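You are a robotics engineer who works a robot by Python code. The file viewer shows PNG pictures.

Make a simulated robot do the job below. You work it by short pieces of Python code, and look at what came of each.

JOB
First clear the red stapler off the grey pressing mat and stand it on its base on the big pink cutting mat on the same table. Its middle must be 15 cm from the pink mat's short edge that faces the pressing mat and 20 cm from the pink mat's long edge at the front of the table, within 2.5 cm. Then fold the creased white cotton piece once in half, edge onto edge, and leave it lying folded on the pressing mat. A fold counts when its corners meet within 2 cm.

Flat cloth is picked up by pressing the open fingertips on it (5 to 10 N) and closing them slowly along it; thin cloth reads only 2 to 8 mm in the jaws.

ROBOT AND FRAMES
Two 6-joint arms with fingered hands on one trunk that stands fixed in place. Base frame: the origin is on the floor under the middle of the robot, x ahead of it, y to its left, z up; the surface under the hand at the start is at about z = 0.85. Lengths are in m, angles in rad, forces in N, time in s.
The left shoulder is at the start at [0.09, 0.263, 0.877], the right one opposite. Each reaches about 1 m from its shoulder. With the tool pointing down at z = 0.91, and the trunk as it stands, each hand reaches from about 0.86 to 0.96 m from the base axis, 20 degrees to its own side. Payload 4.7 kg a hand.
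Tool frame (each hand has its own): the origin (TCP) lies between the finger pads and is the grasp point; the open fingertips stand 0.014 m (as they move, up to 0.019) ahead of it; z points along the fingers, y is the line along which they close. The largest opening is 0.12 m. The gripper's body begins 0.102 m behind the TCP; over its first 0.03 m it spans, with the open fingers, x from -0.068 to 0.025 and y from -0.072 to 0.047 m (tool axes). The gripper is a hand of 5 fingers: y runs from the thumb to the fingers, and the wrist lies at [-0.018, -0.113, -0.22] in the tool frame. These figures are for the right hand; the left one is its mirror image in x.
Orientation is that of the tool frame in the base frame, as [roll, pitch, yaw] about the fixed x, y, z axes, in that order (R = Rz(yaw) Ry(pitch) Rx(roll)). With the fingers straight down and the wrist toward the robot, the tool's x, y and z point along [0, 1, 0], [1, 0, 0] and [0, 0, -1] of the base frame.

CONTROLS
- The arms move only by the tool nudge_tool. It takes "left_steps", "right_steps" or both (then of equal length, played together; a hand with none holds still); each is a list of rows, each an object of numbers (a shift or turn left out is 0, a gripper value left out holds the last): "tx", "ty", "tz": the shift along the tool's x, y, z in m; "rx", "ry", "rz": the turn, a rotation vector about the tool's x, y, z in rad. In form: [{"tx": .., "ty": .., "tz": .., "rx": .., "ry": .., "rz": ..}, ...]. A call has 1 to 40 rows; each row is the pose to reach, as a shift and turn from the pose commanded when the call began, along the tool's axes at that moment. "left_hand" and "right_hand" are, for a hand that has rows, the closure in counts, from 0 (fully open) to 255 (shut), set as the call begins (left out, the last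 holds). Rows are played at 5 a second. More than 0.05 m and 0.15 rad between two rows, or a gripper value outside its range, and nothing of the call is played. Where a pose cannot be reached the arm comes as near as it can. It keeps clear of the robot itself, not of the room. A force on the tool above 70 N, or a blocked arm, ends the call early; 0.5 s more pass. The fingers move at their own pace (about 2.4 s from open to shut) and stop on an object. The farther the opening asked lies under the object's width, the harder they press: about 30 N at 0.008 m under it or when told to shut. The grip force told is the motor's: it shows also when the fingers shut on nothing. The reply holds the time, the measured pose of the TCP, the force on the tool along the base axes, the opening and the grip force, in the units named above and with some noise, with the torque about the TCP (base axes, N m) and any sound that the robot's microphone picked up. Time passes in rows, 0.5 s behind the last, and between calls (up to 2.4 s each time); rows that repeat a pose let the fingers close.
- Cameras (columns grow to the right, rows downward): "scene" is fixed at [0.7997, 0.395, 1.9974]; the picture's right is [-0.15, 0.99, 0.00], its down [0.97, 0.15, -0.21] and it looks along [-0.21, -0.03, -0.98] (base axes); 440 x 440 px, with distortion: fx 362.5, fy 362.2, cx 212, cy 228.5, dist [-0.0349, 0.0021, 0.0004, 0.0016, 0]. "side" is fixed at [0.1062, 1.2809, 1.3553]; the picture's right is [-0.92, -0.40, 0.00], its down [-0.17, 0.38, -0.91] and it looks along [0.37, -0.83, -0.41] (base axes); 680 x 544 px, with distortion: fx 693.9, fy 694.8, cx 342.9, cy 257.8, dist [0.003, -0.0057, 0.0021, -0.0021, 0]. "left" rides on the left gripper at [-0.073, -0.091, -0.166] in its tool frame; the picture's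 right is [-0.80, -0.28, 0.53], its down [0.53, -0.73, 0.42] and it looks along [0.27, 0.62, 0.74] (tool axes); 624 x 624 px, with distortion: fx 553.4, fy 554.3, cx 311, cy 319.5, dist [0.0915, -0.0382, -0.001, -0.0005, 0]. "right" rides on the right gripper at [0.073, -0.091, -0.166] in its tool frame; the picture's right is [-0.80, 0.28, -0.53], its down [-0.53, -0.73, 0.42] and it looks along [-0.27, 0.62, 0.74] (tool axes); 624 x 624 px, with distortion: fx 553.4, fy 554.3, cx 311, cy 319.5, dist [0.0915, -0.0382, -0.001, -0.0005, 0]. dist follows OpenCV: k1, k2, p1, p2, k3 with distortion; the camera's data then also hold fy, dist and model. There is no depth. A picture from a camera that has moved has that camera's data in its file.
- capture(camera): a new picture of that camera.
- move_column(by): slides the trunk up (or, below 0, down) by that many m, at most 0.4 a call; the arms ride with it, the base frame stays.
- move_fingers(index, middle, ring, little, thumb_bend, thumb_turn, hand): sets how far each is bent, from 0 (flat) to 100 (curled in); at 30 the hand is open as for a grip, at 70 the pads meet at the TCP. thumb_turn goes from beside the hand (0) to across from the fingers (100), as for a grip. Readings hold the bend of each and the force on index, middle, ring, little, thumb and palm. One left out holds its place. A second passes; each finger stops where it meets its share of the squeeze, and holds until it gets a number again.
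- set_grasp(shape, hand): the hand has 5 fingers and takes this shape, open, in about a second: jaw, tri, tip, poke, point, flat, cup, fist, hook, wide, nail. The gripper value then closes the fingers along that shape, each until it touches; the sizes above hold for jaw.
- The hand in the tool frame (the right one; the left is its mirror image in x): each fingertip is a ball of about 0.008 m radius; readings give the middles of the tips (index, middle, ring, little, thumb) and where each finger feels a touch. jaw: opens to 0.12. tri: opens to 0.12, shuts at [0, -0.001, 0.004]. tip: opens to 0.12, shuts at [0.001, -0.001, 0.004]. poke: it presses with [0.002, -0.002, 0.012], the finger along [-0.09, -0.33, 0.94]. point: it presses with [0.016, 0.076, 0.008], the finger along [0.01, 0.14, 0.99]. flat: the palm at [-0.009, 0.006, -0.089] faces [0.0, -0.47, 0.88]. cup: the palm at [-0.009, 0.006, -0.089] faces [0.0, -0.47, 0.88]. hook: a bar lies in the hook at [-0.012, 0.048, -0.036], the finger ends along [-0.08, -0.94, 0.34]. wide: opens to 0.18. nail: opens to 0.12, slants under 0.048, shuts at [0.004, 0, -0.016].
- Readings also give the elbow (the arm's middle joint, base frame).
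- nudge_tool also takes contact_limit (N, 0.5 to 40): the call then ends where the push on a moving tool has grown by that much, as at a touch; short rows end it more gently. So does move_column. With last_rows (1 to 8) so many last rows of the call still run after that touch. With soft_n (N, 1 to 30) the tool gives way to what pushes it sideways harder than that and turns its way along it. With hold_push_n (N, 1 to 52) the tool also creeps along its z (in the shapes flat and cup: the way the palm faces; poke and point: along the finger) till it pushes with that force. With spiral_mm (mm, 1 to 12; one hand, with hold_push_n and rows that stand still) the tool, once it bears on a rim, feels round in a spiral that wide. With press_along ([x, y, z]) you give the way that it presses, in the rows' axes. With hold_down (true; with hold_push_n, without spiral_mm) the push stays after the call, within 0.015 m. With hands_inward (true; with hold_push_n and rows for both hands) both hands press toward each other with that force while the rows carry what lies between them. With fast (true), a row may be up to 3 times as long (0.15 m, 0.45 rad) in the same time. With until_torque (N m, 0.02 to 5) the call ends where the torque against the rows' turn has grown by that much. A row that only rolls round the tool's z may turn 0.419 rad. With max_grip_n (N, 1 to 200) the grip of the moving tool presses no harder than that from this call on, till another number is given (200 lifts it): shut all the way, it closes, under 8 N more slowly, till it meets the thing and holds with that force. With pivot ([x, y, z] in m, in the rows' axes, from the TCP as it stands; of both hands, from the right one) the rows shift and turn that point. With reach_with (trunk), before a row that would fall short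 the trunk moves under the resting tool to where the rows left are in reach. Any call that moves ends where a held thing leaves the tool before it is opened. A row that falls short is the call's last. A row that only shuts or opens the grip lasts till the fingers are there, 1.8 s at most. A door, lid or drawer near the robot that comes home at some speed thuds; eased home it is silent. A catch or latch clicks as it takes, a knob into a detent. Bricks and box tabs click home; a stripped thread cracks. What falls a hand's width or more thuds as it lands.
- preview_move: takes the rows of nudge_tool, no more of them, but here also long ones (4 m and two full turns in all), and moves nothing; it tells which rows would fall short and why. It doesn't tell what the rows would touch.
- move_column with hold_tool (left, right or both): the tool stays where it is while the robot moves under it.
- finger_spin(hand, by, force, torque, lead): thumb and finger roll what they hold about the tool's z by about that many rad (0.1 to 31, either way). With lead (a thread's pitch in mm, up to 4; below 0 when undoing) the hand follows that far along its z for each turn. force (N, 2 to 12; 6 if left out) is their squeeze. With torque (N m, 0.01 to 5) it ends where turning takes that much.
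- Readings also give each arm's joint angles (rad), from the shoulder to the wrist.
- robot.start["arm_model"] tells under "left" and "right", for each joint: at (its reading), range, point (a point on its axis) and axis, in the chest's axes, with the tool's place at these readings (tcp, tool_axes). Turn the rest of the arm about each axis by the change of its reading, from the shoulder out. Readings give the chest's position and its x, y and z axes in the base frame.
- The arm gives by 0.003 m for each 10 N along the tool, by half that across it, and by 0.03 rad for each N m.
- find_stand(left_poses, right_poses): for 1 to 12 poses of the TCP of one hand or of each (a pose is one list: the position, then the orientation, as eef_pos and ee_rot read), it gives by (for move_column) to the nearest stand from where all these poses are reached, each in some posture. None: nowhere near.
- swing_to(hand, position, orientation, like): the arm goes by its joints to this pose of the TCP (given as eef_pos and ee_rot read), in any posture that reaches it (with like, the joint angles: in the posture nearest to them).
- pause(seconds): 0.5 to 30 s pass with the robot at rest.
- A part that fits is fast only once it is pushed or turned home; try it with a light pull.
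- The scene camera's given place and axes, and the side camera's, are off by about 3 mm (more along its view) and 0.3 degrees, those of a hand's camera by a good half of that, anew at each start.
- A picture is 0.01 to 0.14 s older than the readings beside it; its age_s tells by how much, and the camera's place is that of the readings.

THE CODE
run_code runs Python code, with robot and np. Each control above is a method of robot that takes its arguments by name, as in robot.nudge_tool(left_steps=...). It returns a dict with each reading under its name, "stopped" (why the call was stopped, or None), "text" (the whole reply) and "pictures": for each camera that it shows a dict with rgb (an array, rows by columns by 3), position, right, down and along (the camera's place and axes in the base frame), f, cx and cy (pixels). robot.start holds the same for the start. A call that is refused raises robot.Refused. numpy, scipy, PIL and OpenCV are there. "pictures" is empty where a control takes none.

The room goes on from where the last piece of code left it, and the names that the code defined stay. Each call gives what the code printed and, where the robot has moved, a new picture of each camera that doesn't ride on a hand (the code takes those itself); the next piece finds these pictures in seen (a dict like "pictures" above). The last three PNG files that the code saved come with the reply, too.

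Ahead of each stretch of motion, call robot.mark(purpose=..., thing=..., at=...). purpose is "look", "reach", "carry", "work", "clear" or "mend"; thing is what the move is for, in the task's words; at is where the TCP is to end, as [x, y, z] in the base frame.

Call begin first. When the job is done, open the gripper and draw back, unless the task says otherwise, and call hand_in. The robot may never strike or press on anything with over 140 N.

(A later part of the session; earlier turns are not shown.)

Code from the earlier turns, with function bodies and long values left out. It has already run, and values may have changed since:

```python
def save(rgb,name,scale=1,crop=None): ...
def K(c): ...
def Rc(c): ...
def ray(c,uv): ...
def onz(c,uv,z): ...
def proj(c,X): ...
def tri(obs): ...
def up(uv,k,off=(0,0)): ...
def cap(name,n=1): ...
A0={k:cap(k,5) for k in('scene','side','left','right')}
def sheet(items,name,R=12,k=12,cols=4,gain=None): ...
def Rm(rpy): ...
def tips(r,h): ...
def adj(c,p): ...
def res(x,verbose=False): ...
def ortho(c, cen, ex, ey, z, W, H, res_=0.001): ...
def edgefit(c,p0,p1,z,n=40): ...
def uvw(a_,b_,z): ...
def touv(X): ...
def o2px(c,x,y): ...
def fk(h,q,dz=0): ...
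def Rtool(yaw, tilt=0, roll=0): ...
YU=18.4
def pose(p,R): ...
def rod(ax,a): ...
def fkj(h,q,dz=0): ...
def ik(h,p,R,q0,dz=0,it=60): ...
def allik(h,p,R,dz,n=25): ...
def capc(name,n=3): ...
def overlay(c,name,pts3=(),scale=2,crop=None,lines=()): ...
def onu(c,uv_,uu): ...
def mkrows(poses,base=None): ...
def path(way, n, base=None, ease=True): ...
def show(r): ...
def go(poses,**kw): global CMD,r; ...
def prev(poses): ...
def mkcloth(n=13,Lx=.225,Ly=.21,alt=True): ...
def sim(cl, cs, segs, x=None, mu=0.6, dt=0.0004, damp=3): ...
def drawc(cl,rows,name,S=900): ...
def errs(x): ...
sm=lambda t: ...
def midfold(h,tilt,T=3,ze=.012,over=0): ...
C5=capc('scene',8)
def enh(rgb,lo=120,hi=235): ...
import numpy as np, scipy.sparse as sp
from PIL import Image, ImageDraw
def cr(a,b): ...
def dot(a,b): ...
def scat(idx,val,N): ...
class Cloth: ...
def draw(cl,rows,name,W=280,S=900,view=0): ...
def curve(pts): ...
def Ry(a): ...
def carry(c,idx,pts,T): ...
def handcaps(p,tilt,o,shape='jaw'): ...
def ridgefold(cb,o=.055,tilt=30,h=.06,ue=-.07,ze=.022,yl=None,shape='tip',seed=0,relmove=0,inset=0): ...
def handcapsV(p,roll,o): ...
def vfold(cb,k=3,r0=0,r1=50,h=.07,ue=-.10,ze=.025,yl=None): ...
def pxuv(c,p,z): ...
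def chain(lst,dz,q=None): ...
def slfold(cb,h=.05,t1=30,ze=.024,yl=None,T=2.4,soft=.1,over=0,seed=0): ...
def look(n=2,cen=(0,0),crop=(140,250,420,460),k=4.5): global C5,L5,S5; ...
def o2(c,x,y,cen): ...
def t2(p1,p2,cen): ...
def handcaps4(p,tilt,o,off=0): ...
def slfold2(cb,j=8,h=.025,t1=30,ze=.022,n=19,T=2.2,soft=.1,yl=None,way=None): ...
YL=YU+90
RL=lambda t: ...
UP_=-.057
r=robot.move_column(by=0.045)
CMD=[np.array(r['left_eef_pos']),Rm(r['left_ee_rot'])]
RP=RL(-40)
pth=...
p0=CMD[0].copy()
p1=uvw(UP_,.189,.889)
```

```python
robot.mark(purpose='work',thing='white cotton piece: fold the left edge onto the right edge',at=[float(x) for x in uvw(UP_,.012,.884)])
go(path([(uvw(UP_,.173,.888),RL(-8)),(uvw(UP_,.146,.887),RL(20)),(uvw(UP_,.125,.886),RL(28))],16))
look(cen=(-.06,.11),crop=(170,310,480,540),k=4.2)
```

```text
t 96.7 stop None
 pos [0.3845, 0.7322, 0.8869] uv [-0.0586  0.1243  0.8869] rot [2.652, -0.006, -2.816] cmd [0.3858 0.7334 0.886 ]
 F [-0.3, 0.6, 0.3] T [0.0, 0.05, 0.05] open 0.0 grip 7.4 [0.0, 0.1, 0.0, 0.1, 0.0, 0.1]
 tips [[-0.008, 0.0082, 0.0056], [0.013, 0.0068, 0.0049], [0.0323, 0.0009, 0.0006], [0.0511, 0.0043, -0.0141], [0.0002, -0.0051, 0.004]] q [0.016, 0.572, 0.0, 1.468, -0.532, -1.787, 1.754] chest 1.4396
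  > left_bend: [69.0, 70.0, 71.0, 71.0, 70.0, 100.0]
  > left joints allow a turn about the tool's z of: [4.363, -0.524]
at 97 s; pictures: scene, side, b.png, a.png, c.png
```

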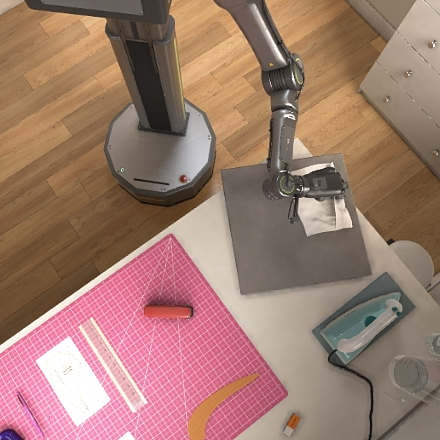

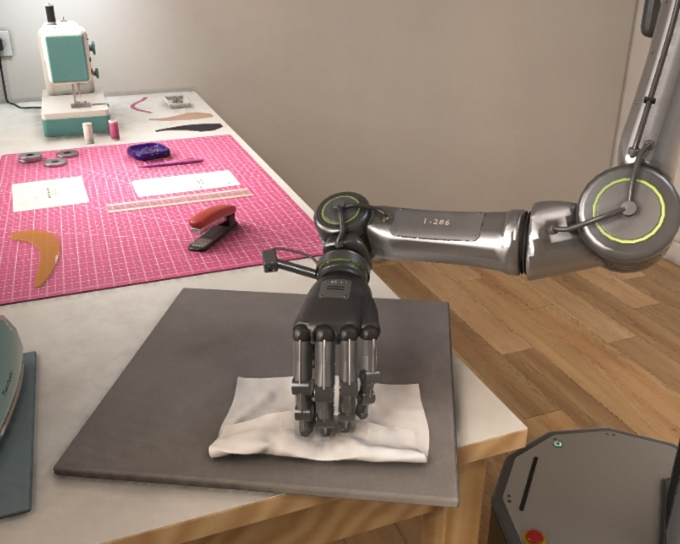

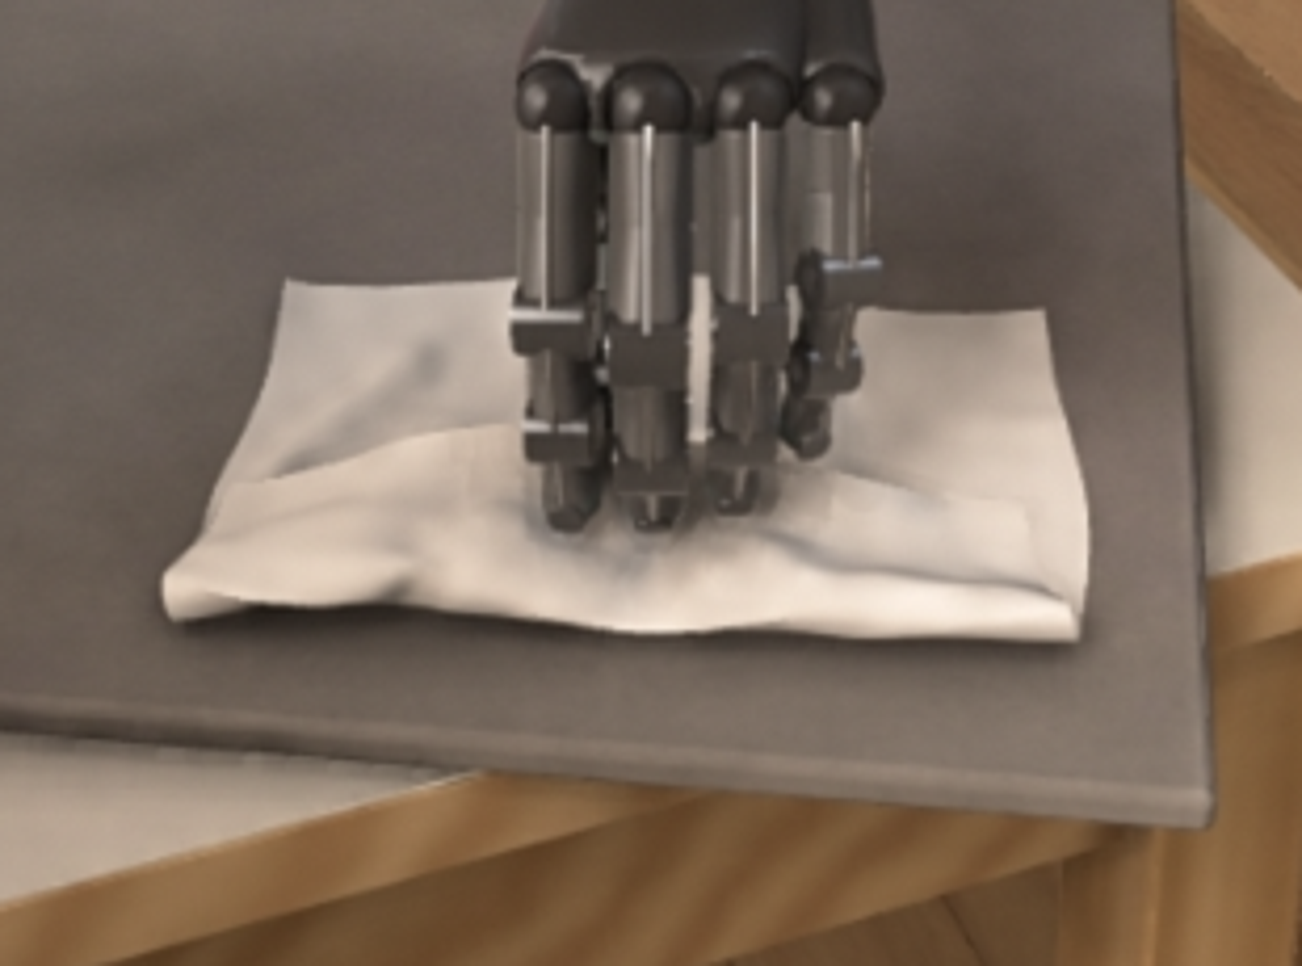

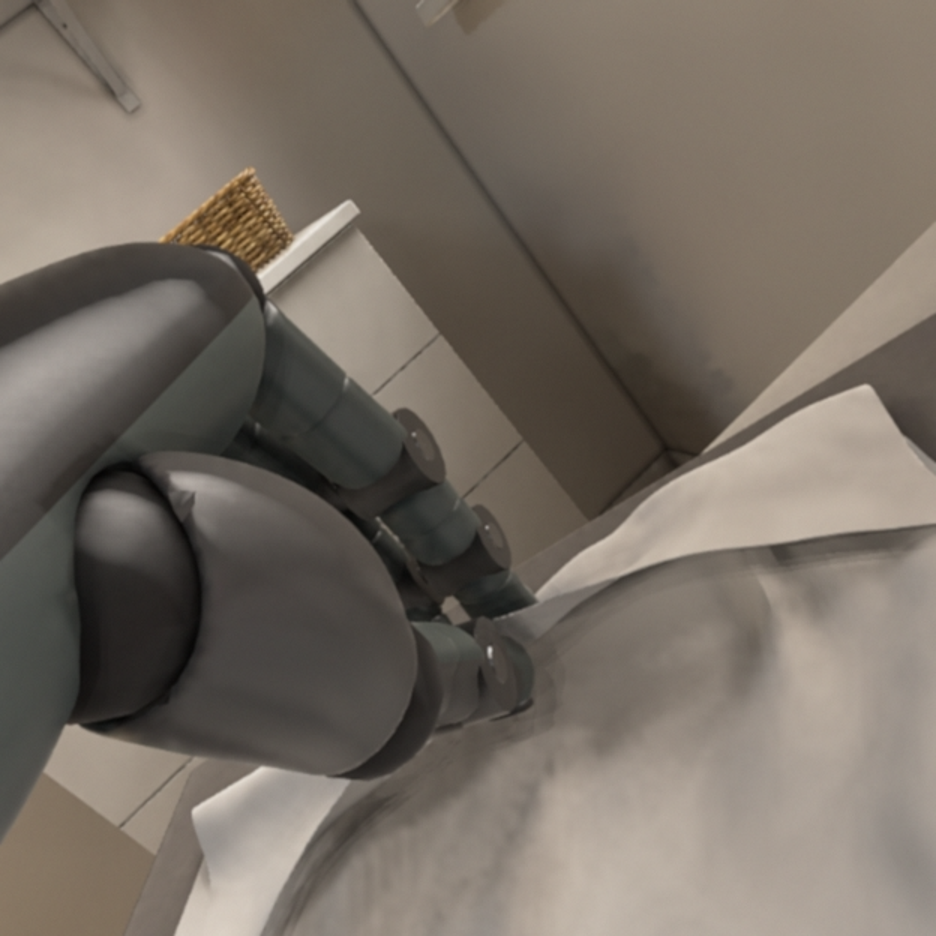

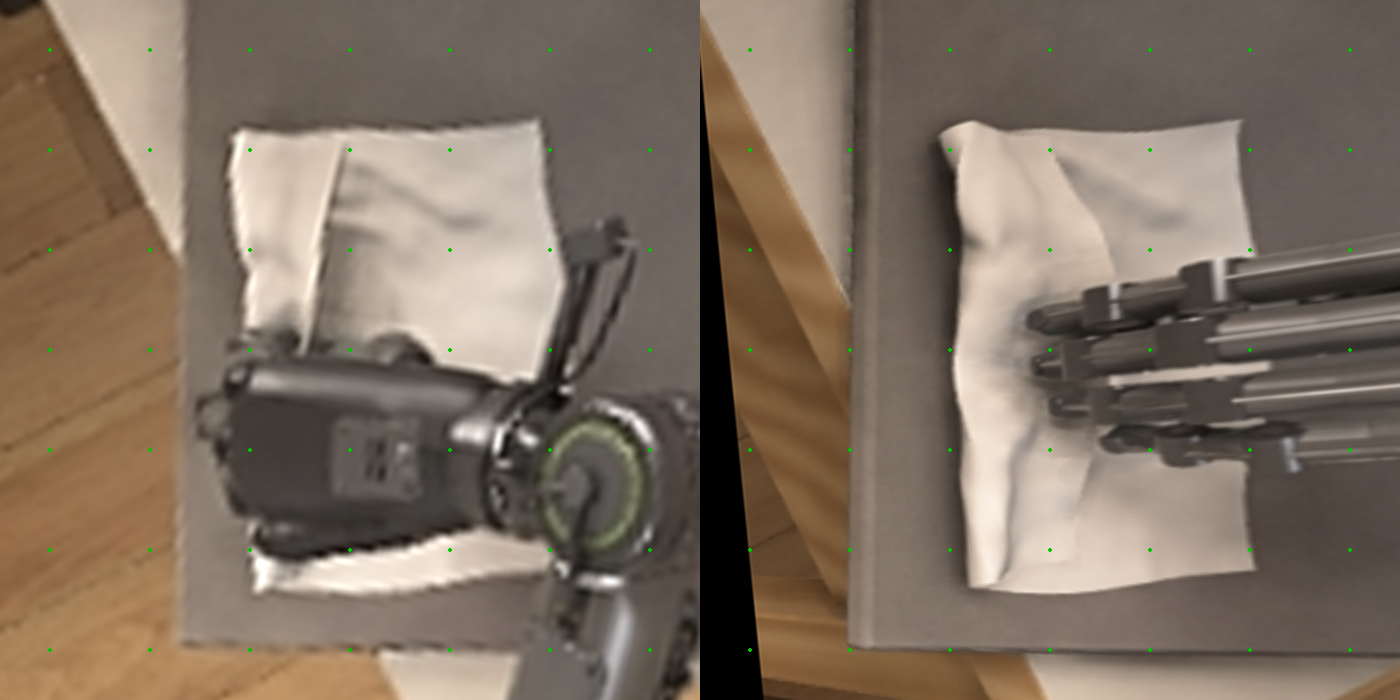

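```python
go(path([(uvw(-.054,.08,.886),RL(30)),(uvw(-.052,.040,.885),RL(30))],14))
def look2(cen=(-.06,.06),crop=(190,345,460,470),k=5,n=2):
    look(n,cen,crop,k)
look2()
```

```text
t 99.8 stop None
 pos [0.4168, 0.6543, 0.887] uv [-0.0525  0.0402  0.887 ] rot [2.619, -0.003, -2.816] cmd [0.4173 0.6543 0.885 ]
 F [-0.6, 0.0, -0.2] T [0.05, 0.0, -0.01] open 0.0 grip 6.9 [0.0, 0.0, 0.0, 0.0, 0.1, 0.0]
 tips [[-0.008, 0.0082, 0.0056], [0.013, 0.0068, 0.0049], [0.0323, 0.0009, 0.0006], [0.0511, 0.0043, -0.0141], [0.0002, -0.0051, 0.004]] q [0.077, 0.407, 0.0, 1.496, -0.747, -1.864, 1.696] chest 1.4396
  > left_bend: [69.0, 70.0, 71.0, 71.0, 70.0, 100.0]
  > left joints allow a turn about the tool's z of: [4.014, -0.175]
at 100 s; pictures: scene, side, b.png, a.png, c.png
```

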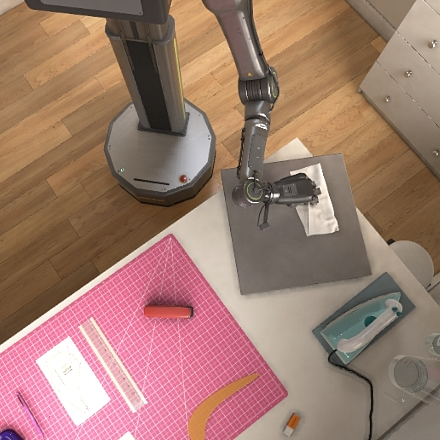

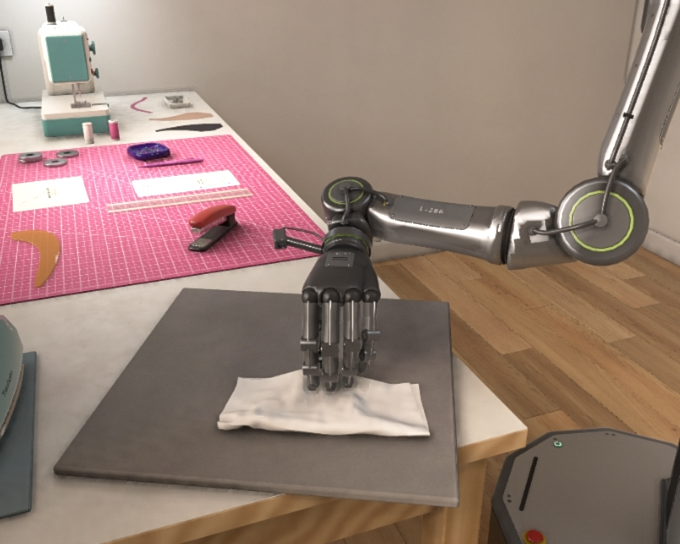

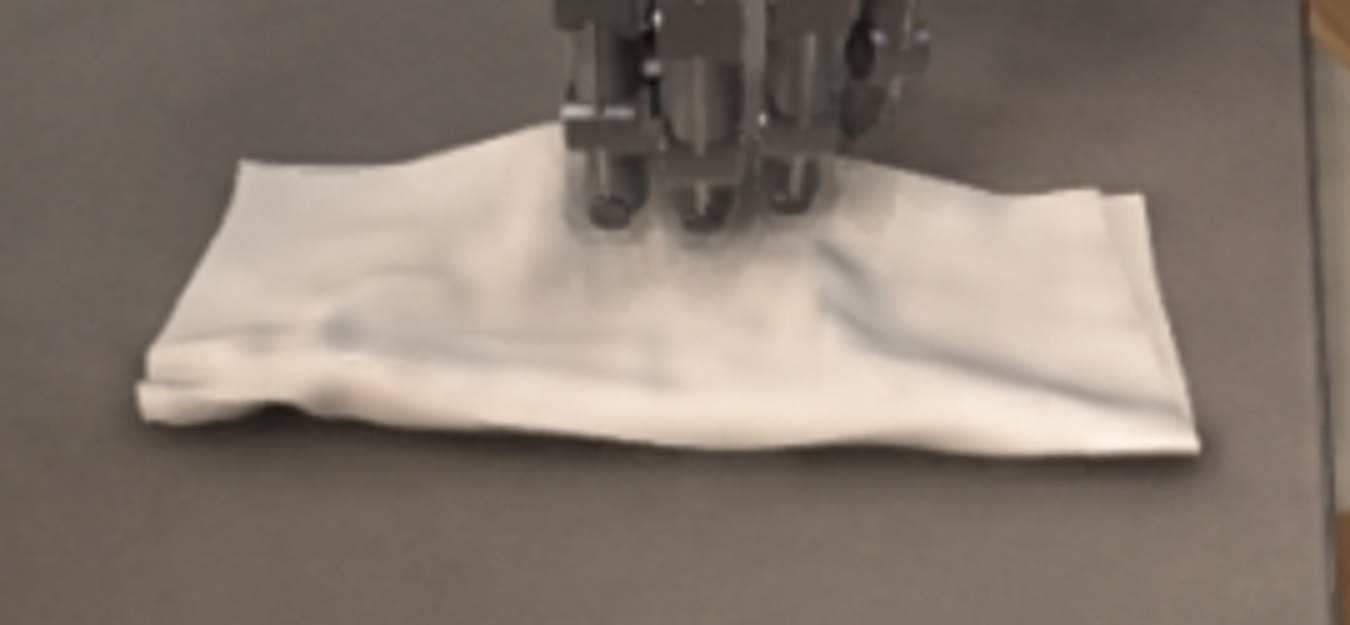

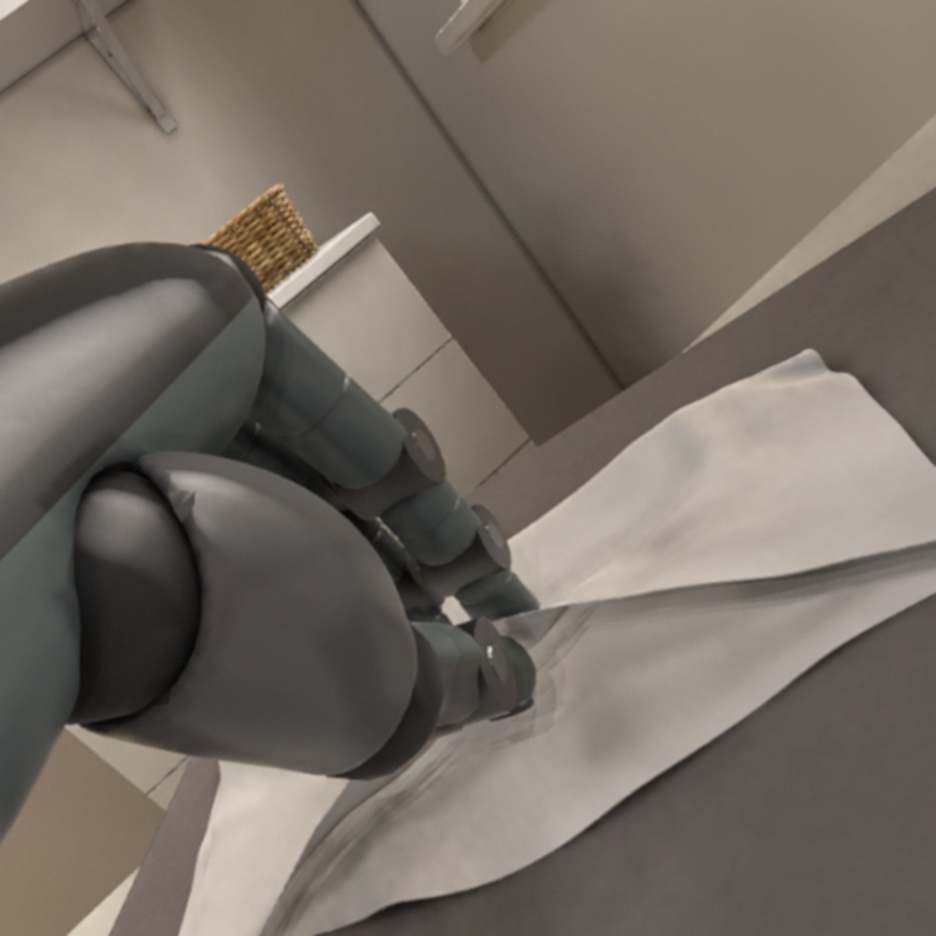

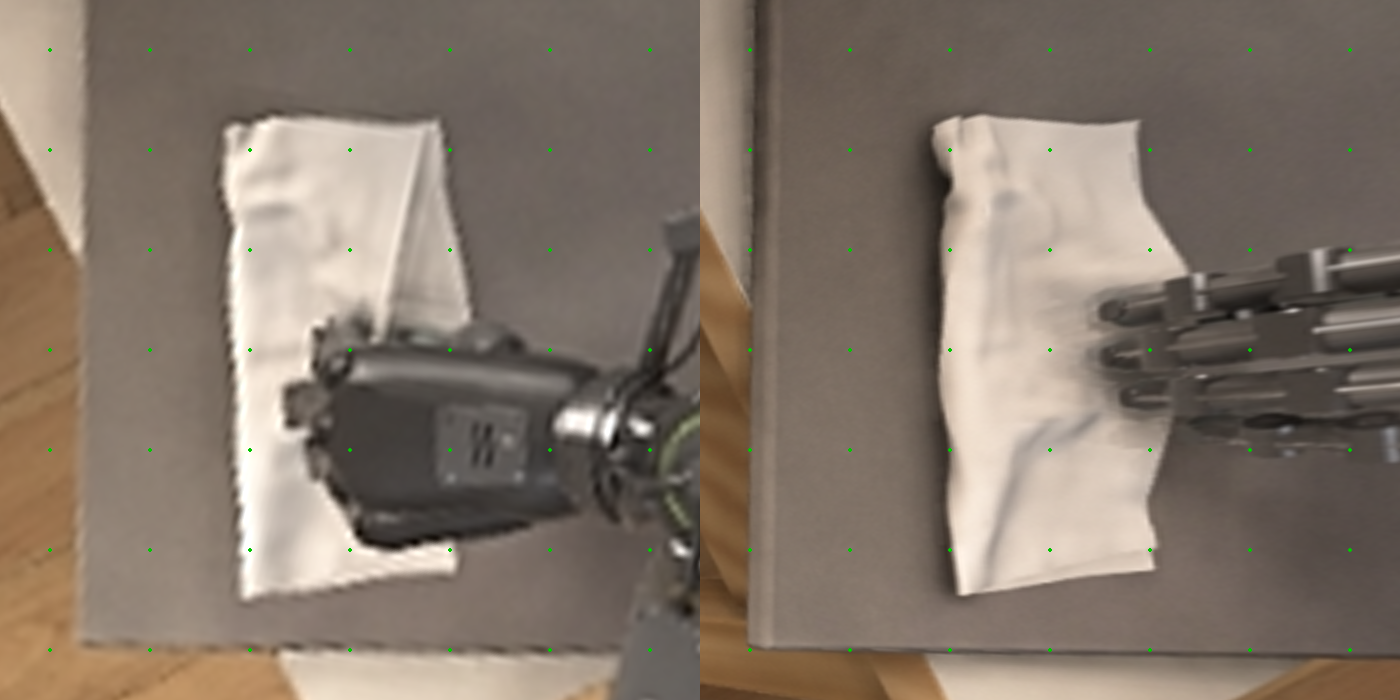

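```python
go(path([(uvw(-.054,.033,.884),RL(30))],3))
robot.mark(purpose='clear',thing='white cotton piece',at=[float(x) for x in uvw(-.054,-.03,.93)])
p0=CMD[0].copy()
pth=[(p0+[0,0,z],RL(30)) for z in(.001,.003,.004,.004)]
pth+=path([(uvw(-.054,.008,.891),RL(30)),(uvw(-.054,-.016,.903),RL(30)),(uvw(-.054,-.03,.925),RL(32))],11,base=[pth[-1][0],RL(30)])
prev(pth)
go(pth,left_hand=203)
look2()
```

```text
t 100.8 stop None
 pos [0.4177, 0.647, 0.8843] uv [-0.0539  0.033   0.8843] rot [2.619, -0.003, -2.818] cmd [0.4176 0.647  0.884 ]
 F [-0.4, 0.3, -0.6] T [0.01, 0.0, -0.01] open 0.0 grip 7.3 [0.0, 0.0, 0.0, 0.0, 0.0, 0.0]
 tips [[-0.008, 0.0082, 0.0056], [0.013, 0.0068, 0.0049], [0.0323, 0.0009, 0.0006], [0.0511, 0.0043, -0.0141], [0.0002, -0.0051, 0.004]] q [0.079, 0.391, 0.0, 1.501, -0.763, -1.869, 1.691] chest 1.4396
  > left_bend: [69.0, 70.0, 71.0, 71.0, 70.0, 100.0]
  > left joints allow a turn about the tool's z of: [3.84, -0.175]
every row is in reach
left fingertips at the last pose, as now bent (base frame): [[0.442, 0.599, 0.926], [0.423, 0.59, 0.924], [0.406, 0.578, 0.925], [0.391, 0.567, 0.939], [0.439, 0.585, 0.919]]
t 104.1 stop None
 pos [0.4368, 0.5871, 0.9255] uv [-0.0547 -0.0299  0.9255] rot [2.586, 0.003, -2.818] cmd [0.4375 0.5872 0.925 ]
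 F [0.1, -0.7, -0.1] T [-0.01, -0.01, 0.01] open 0.0258 grip 0.0 [0.0, 0.0, 0.1, 0.0, 0.0, 0.0]
 tips [[-0.0062, 0.021, 0.0047], [0.0128, 0.0209, 0.0033], [0.0327, 0.0209, -0.0004], [0.0504, 0.0244, -0.0153], [-0.0001, -0.0226, 0.0029]] q [0.122, 0.283, 0.0, 1.607, -0.949, -1.969, 1.562] chest 1.4396
  > left_bend: [62.0, 62.0, 62.0, 62.0, 61.0, 100.0]
  > left joints allow a turn about the tool's z of: [3.665, 0.0]
at 104 s; pictures: scene, side, b.png, a.png, c.png
```

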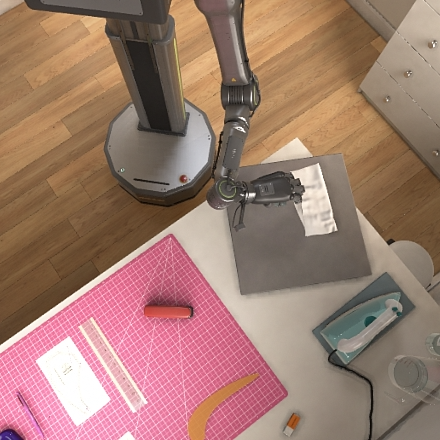

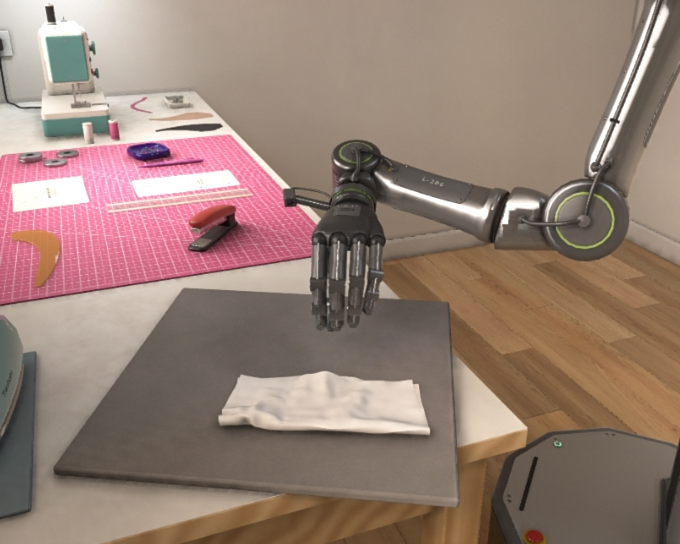

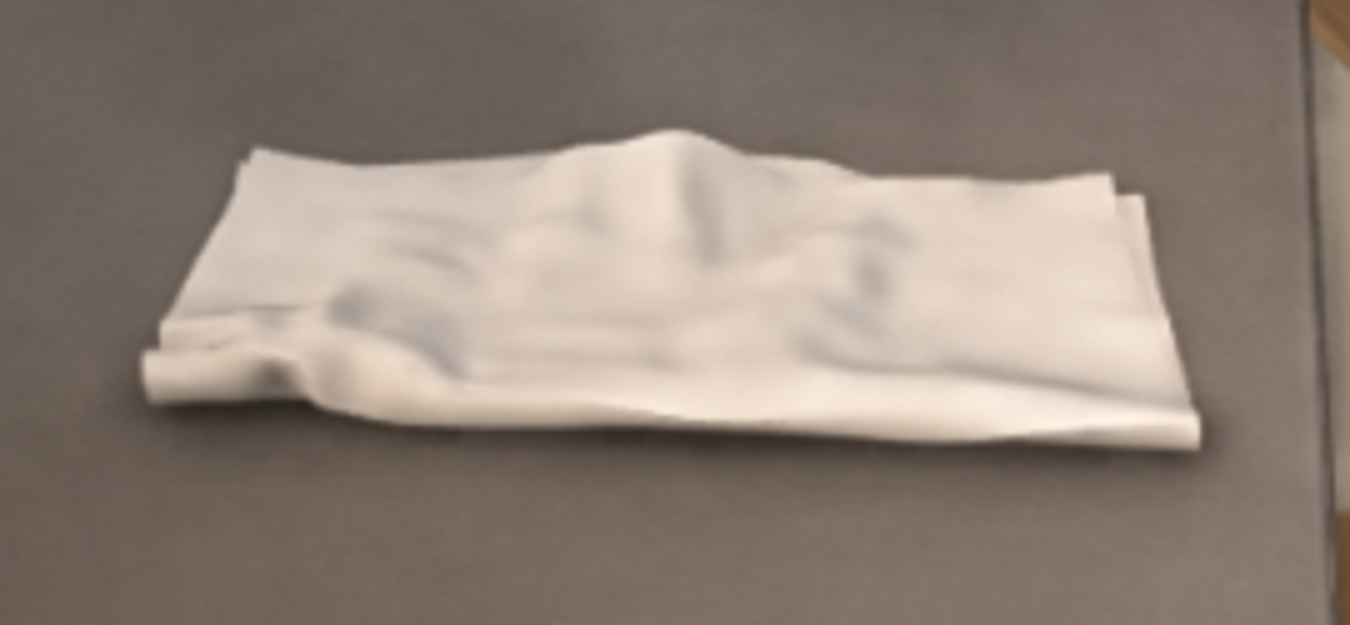

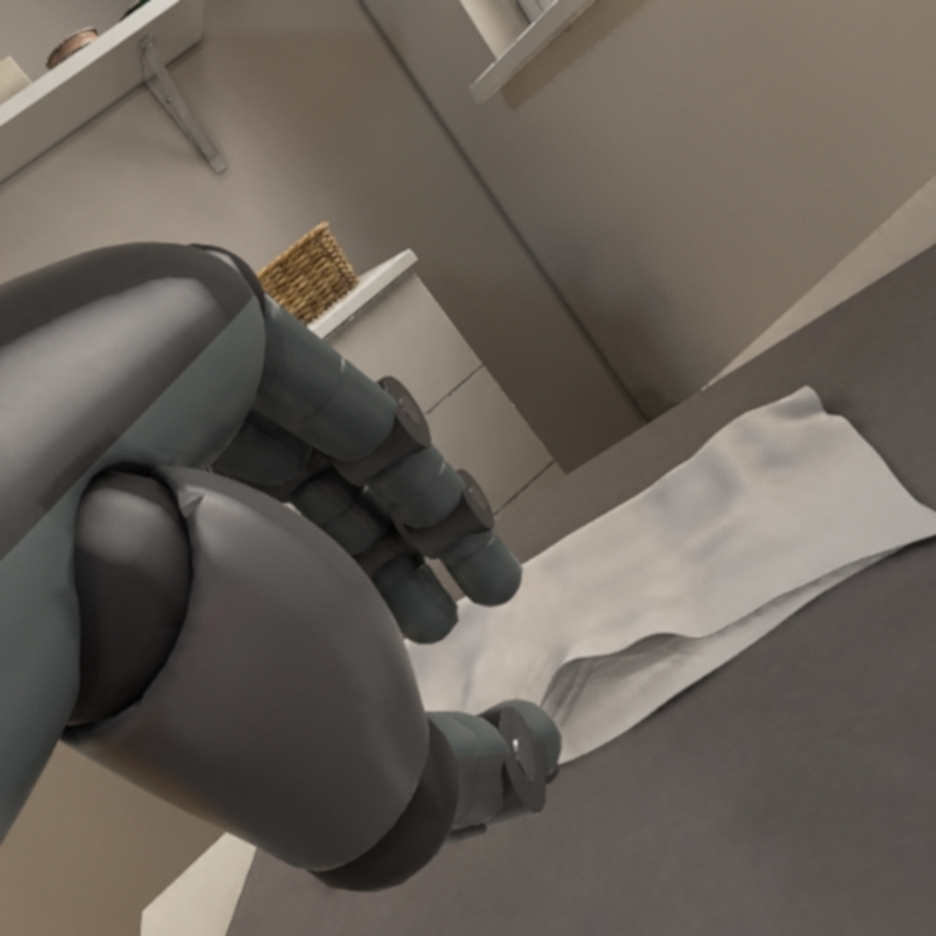

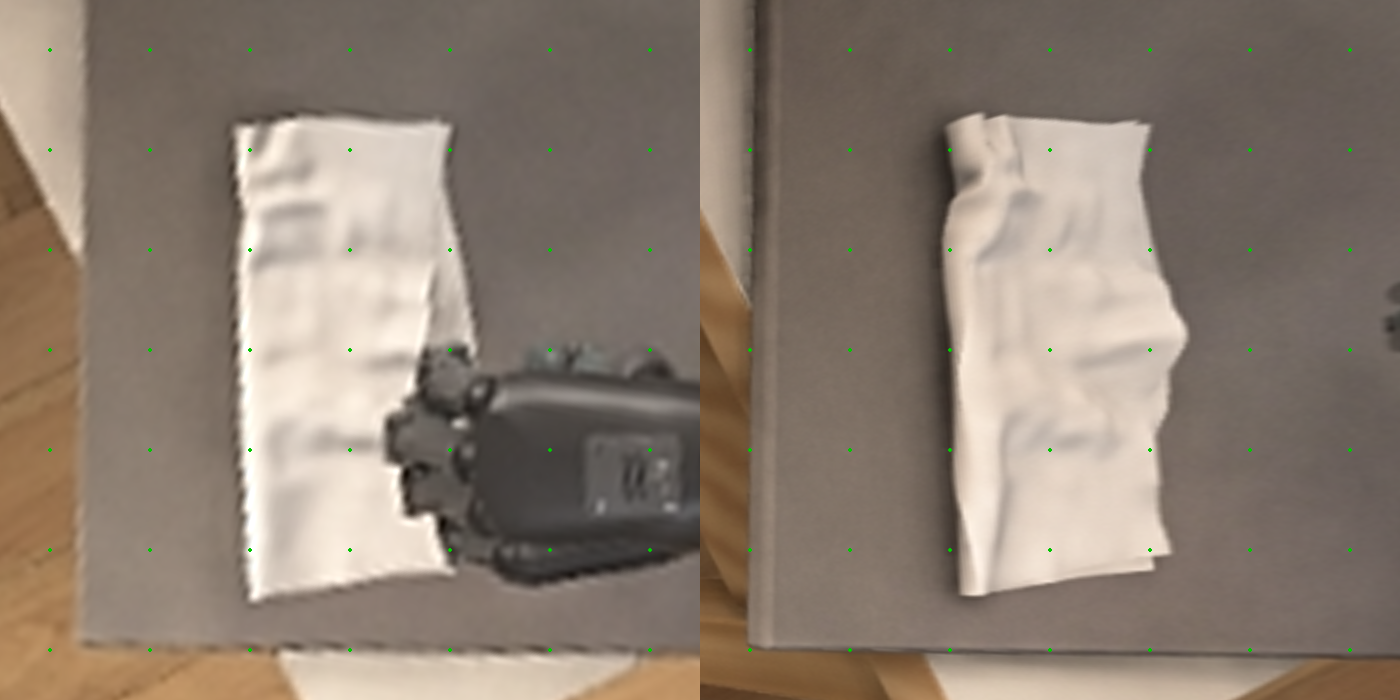

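```python
S7=capc('side',5);C7=capc('scene',5);L7=capc('left',2)
sp5=lambda p:up(p,5,(190,345))
for nme,p,z in(('top far',(254,148),.866),('bot far',(240,162),.8635),('top near',(1112,174),.866),('bot near',(1144,195),.863)):
    print(nme,pxuv(S7,sp5(p),z))
X,e=tri([(S7,sp5((675,130))),(L7,up((570,660),1.5))]);print('wave',touv(X),e)
print('fold ends',*t2((250,601),(960,595),(-.06,.06)),*t2((236,126),(946,126),(-.06,.06)))
def sheet2():
    a_=Image.fromarray(S7['rgb'].astype(np.uint8)).crop((212,365,272,435)).resize((600,700),Image.BICUBIC)
    b_=Image.fromarray(S7['rgb'].astype(np.uint8)).crop((380,370,440,440)).resize((600,700),Image.BICUBIC)
    Image.fromarray(np.hstack([np.array(a_),np.array(b_)])).save('a.png')
sheet2()
save(L7['rgb'],'b.png',4,(330,230,624,530))
```

```text
top far [0.0516 0.0147 0.866 ]
bot far [0.0547 0.0175 0.8635]
top near [-0.1621  0.0046  0.866 ]
bot near [-0.1702  0.0085  0.863 ]
wave [-0.0546  0.0196  0.8814] [0.0005, 0.0005]
fold ends [-0.1832  0.1088  0.8664] [0.001, 0.001] [0.0517 0.1157 0.8657] [0.0008, 0.0008]
at 104 s; pictures: a.png, b.png
```

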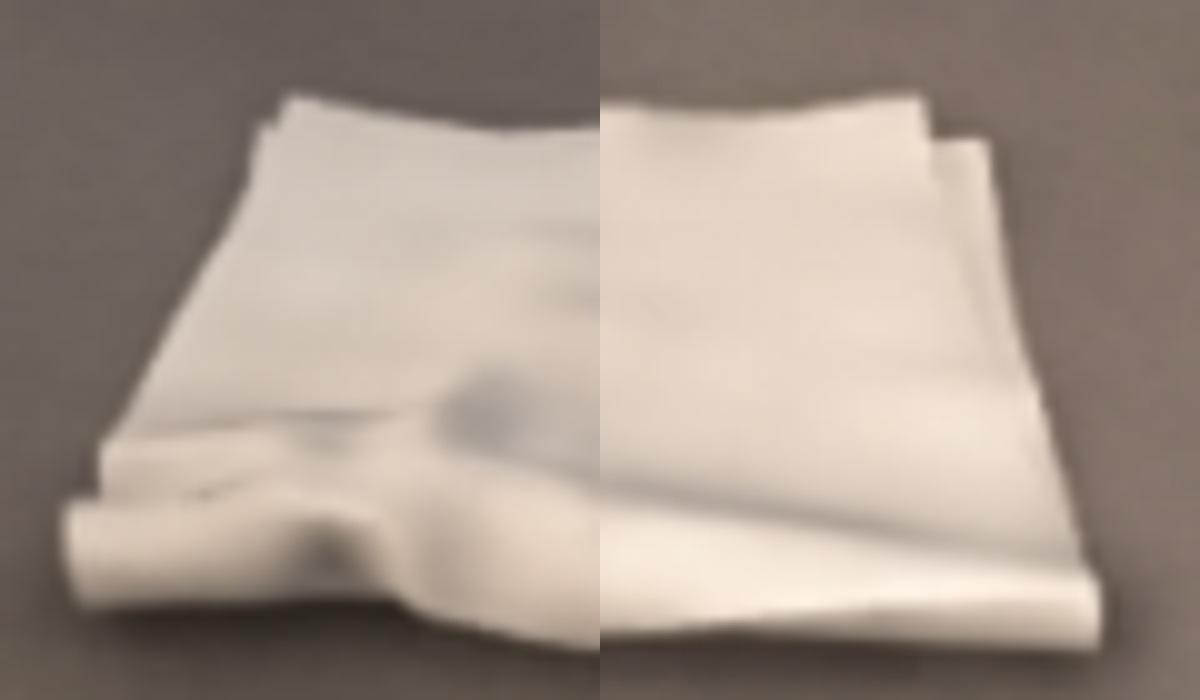

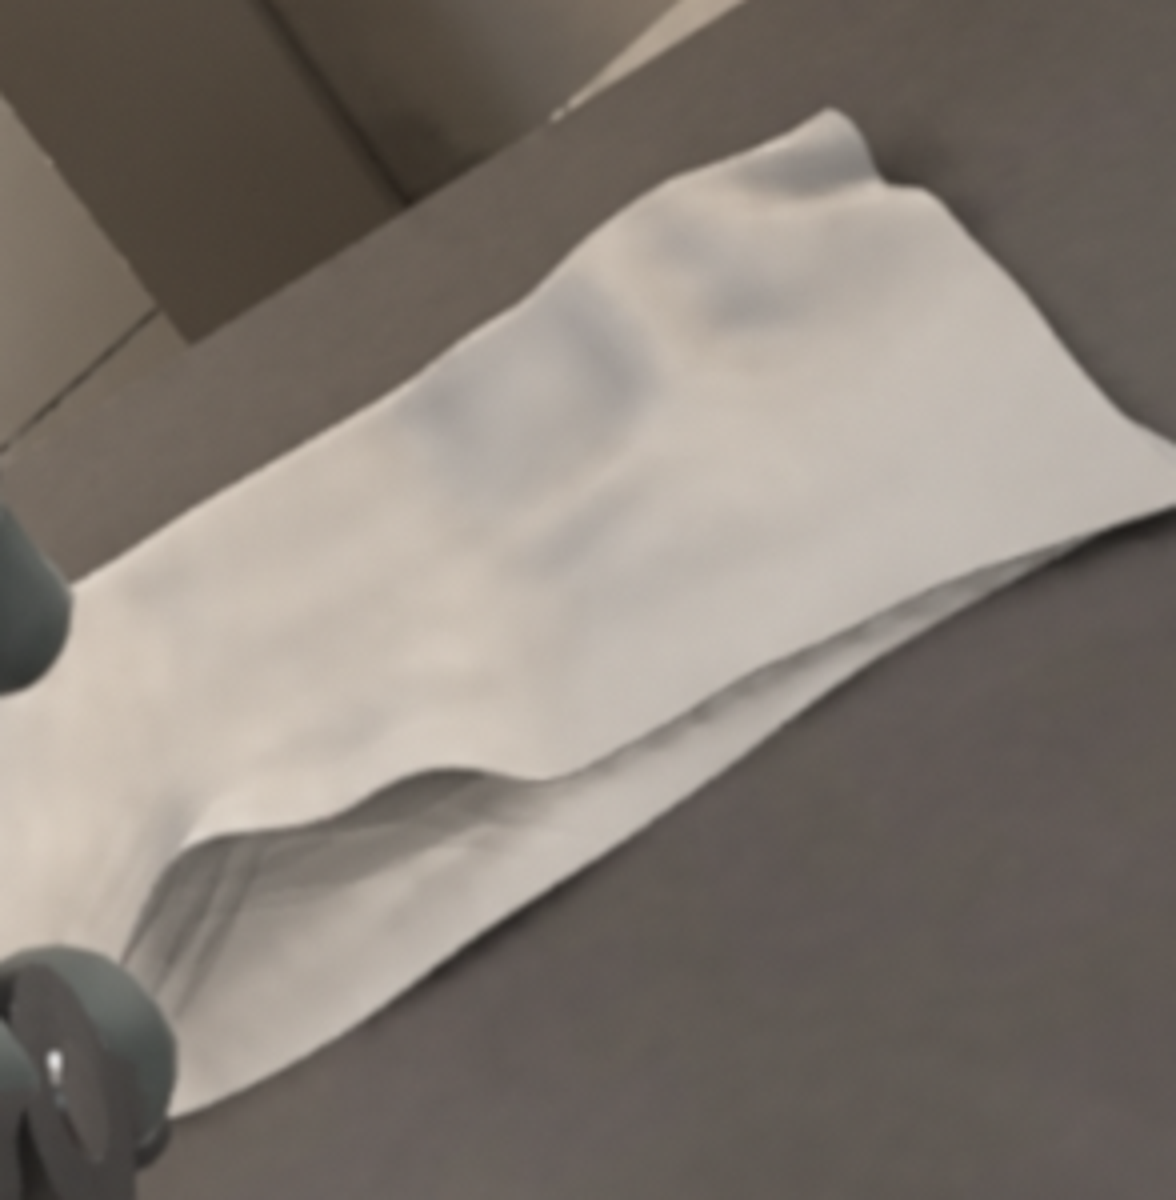

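```python
END=uvw(-.055,-.13,1.04)
pth=path([(uvw(-.054,-.06,.965),Rtool(YL-18,26)),(END,Rtool(YL-58,14))],14)
qn=np.array(r['left_joint angles']);chain([(str(i),)+x for i,x in enumerate(pth[1::2])],.575)
pv=robot.preview_move(left_steps=mkrows(pth))['text'];print(pv)
if pv.startswith('every row'):
    robot.mark(purpose='clear',thing='white cotton piece',at=[float(x) for x in END])
    go(pth,left_hand=0)
    look2()
    dif=np.abs(C5['rgb']-A0['scene']['rgb']).mean(-1)
    save(np.hstack([C5['rgb'],np.repeat(np.clip(dif*4,0,255)[...,None],3,-1)]),'a.png',1.7)
```

```text
0 [ 0.1   0.27  1.69 -0.94 -1.93  1.49] 0.0 elb [0.15 0.38 1.03] wr [0.47 0.37 1.07] 0.118
   1 [ 0.05  0.27  1.83 -0.91 -1.87  1.37] 0.0 elb [0.13 0.38 1.03] wr [0.45 0.36 1.09] 0.109
   2 [ 0.01  0.28  1.99 -0.82 -1.8   1.22] 0.0 elb [0.11 0.39 1.03] wr [0.42 0.36 1.13] 0.099
   3 [-0.03  0.31  2.13 -0.68 -1.76  1.07] 0.0 elb [0.09 0.4  1.03] wr [0.39 0.36 1.16] 0.088
   4 [-0.04  0.37  2.24 -0.51 -1.75  0.97] 0.0 elb [0.09 0.42 1.04] wr [0.37 0.36 1.19] 0.08
   5 [-0.05  0.44  2.3  -0.35 -1.75  0.93] 0.0 elb [0.08 0.45 1.05] wr [0.36 0.37 1.21] 0.074
   6 [-0.05  0.48  2.34 -0.25 -1.75  0.91] 0.0 elb [0.08 0.47 1.06] wr [0.35 0.38 1.23] 0.071
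every row is in reach
left fingertips at the last pose, as now bent (base frame): [[0.488, 0.504, 1.04], [0.473, 0.516, 1.041], [0.457, 0.528, 1.045], [0.443, 0.538, 1.06], [0.456, 0.476, 1.032]]
t 107.9 stop None
 pos [0.4696, 0.4915, 1.0401] uv [-0.0537 -0.131   1.0401] rot [2.896, -0.004, 2.455] cmd [0.468 0.492 1.04 ]
 F [0.2, -0.2, -0.9] T [-0.01, -0.01, -0.03] open 0.1181 grip 0.0 [0.0, 0.0, 0.0, 0.1, 0.0, 0.0]
 tips [[-0.0079, 0.0678, 0.0037], [0.0132, 0.0699, 0.0047], [0.033, 0.0689, 0.001], [0.051, 0.0674, -0.0228], [0.0002, -0.0693, 0.002]] q [-0.047, 0.476, 0.0, 2.339, -0.26, -1.756, 0.908] chest 1.4396
  > left_bend: [30.0, 30.0, 30.0, 30.0, 26.0, 97.0]
  > left joints allow a turn about the tool's z of: [2.967, -0.524]
at 108 s; pictures: scene, side, b.png, c.png, a.png
```

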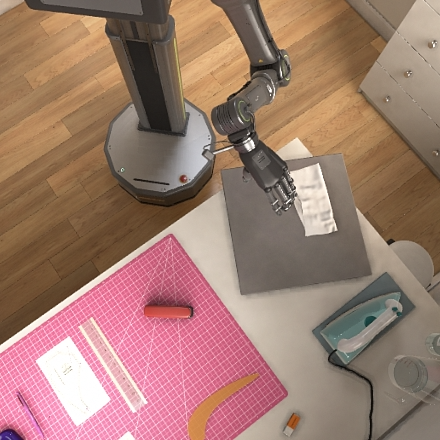

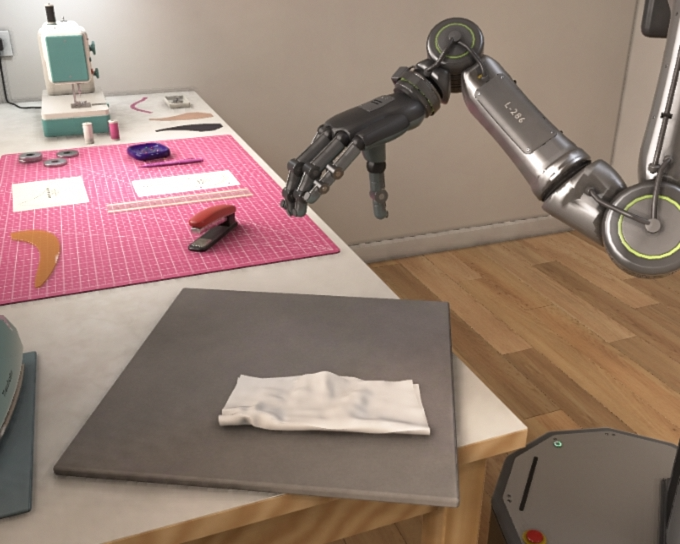

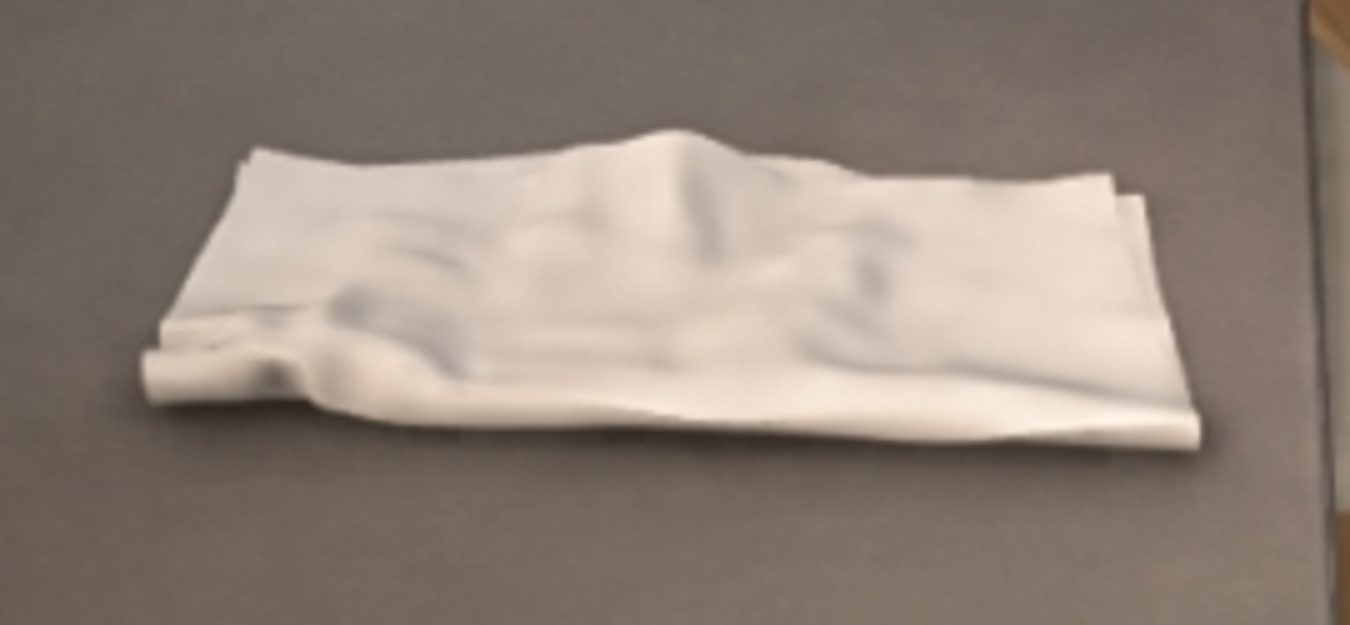

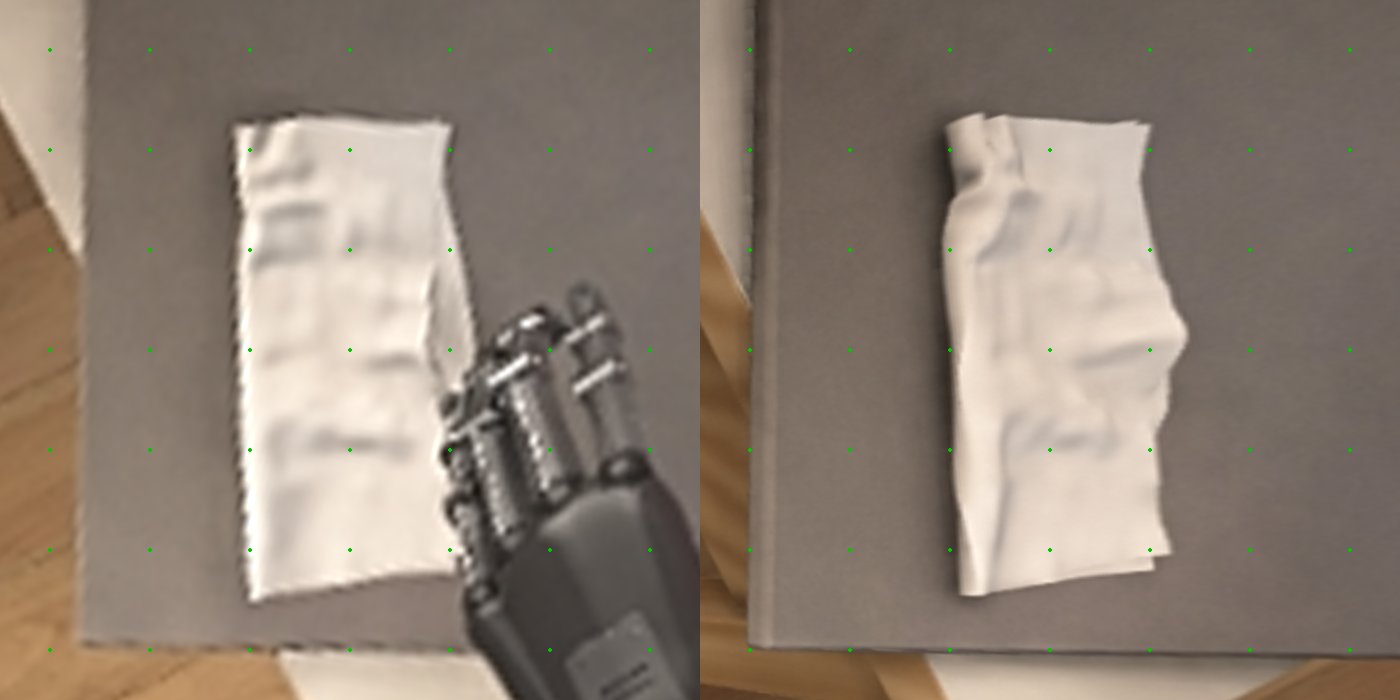

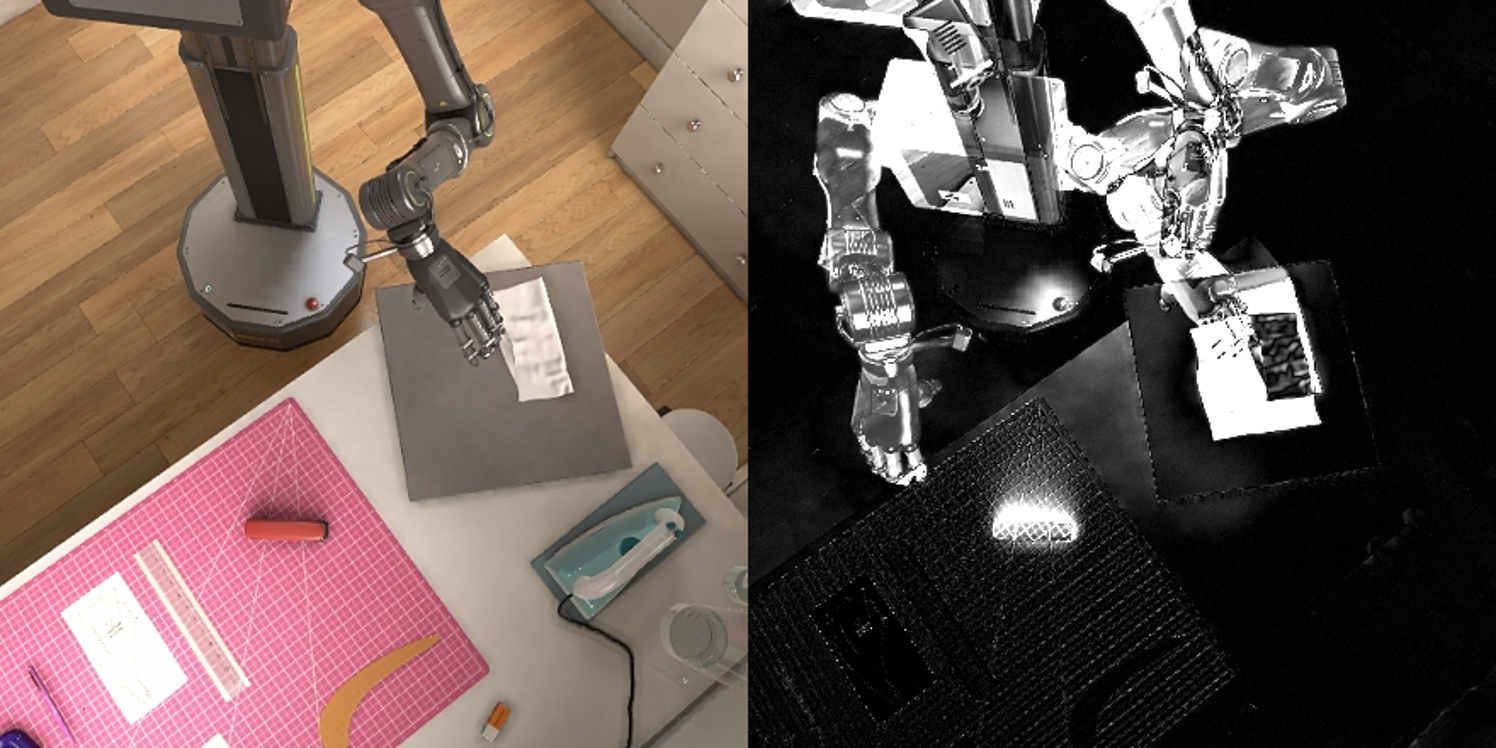

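Request:
hand_in()

```text
Handed in.
```

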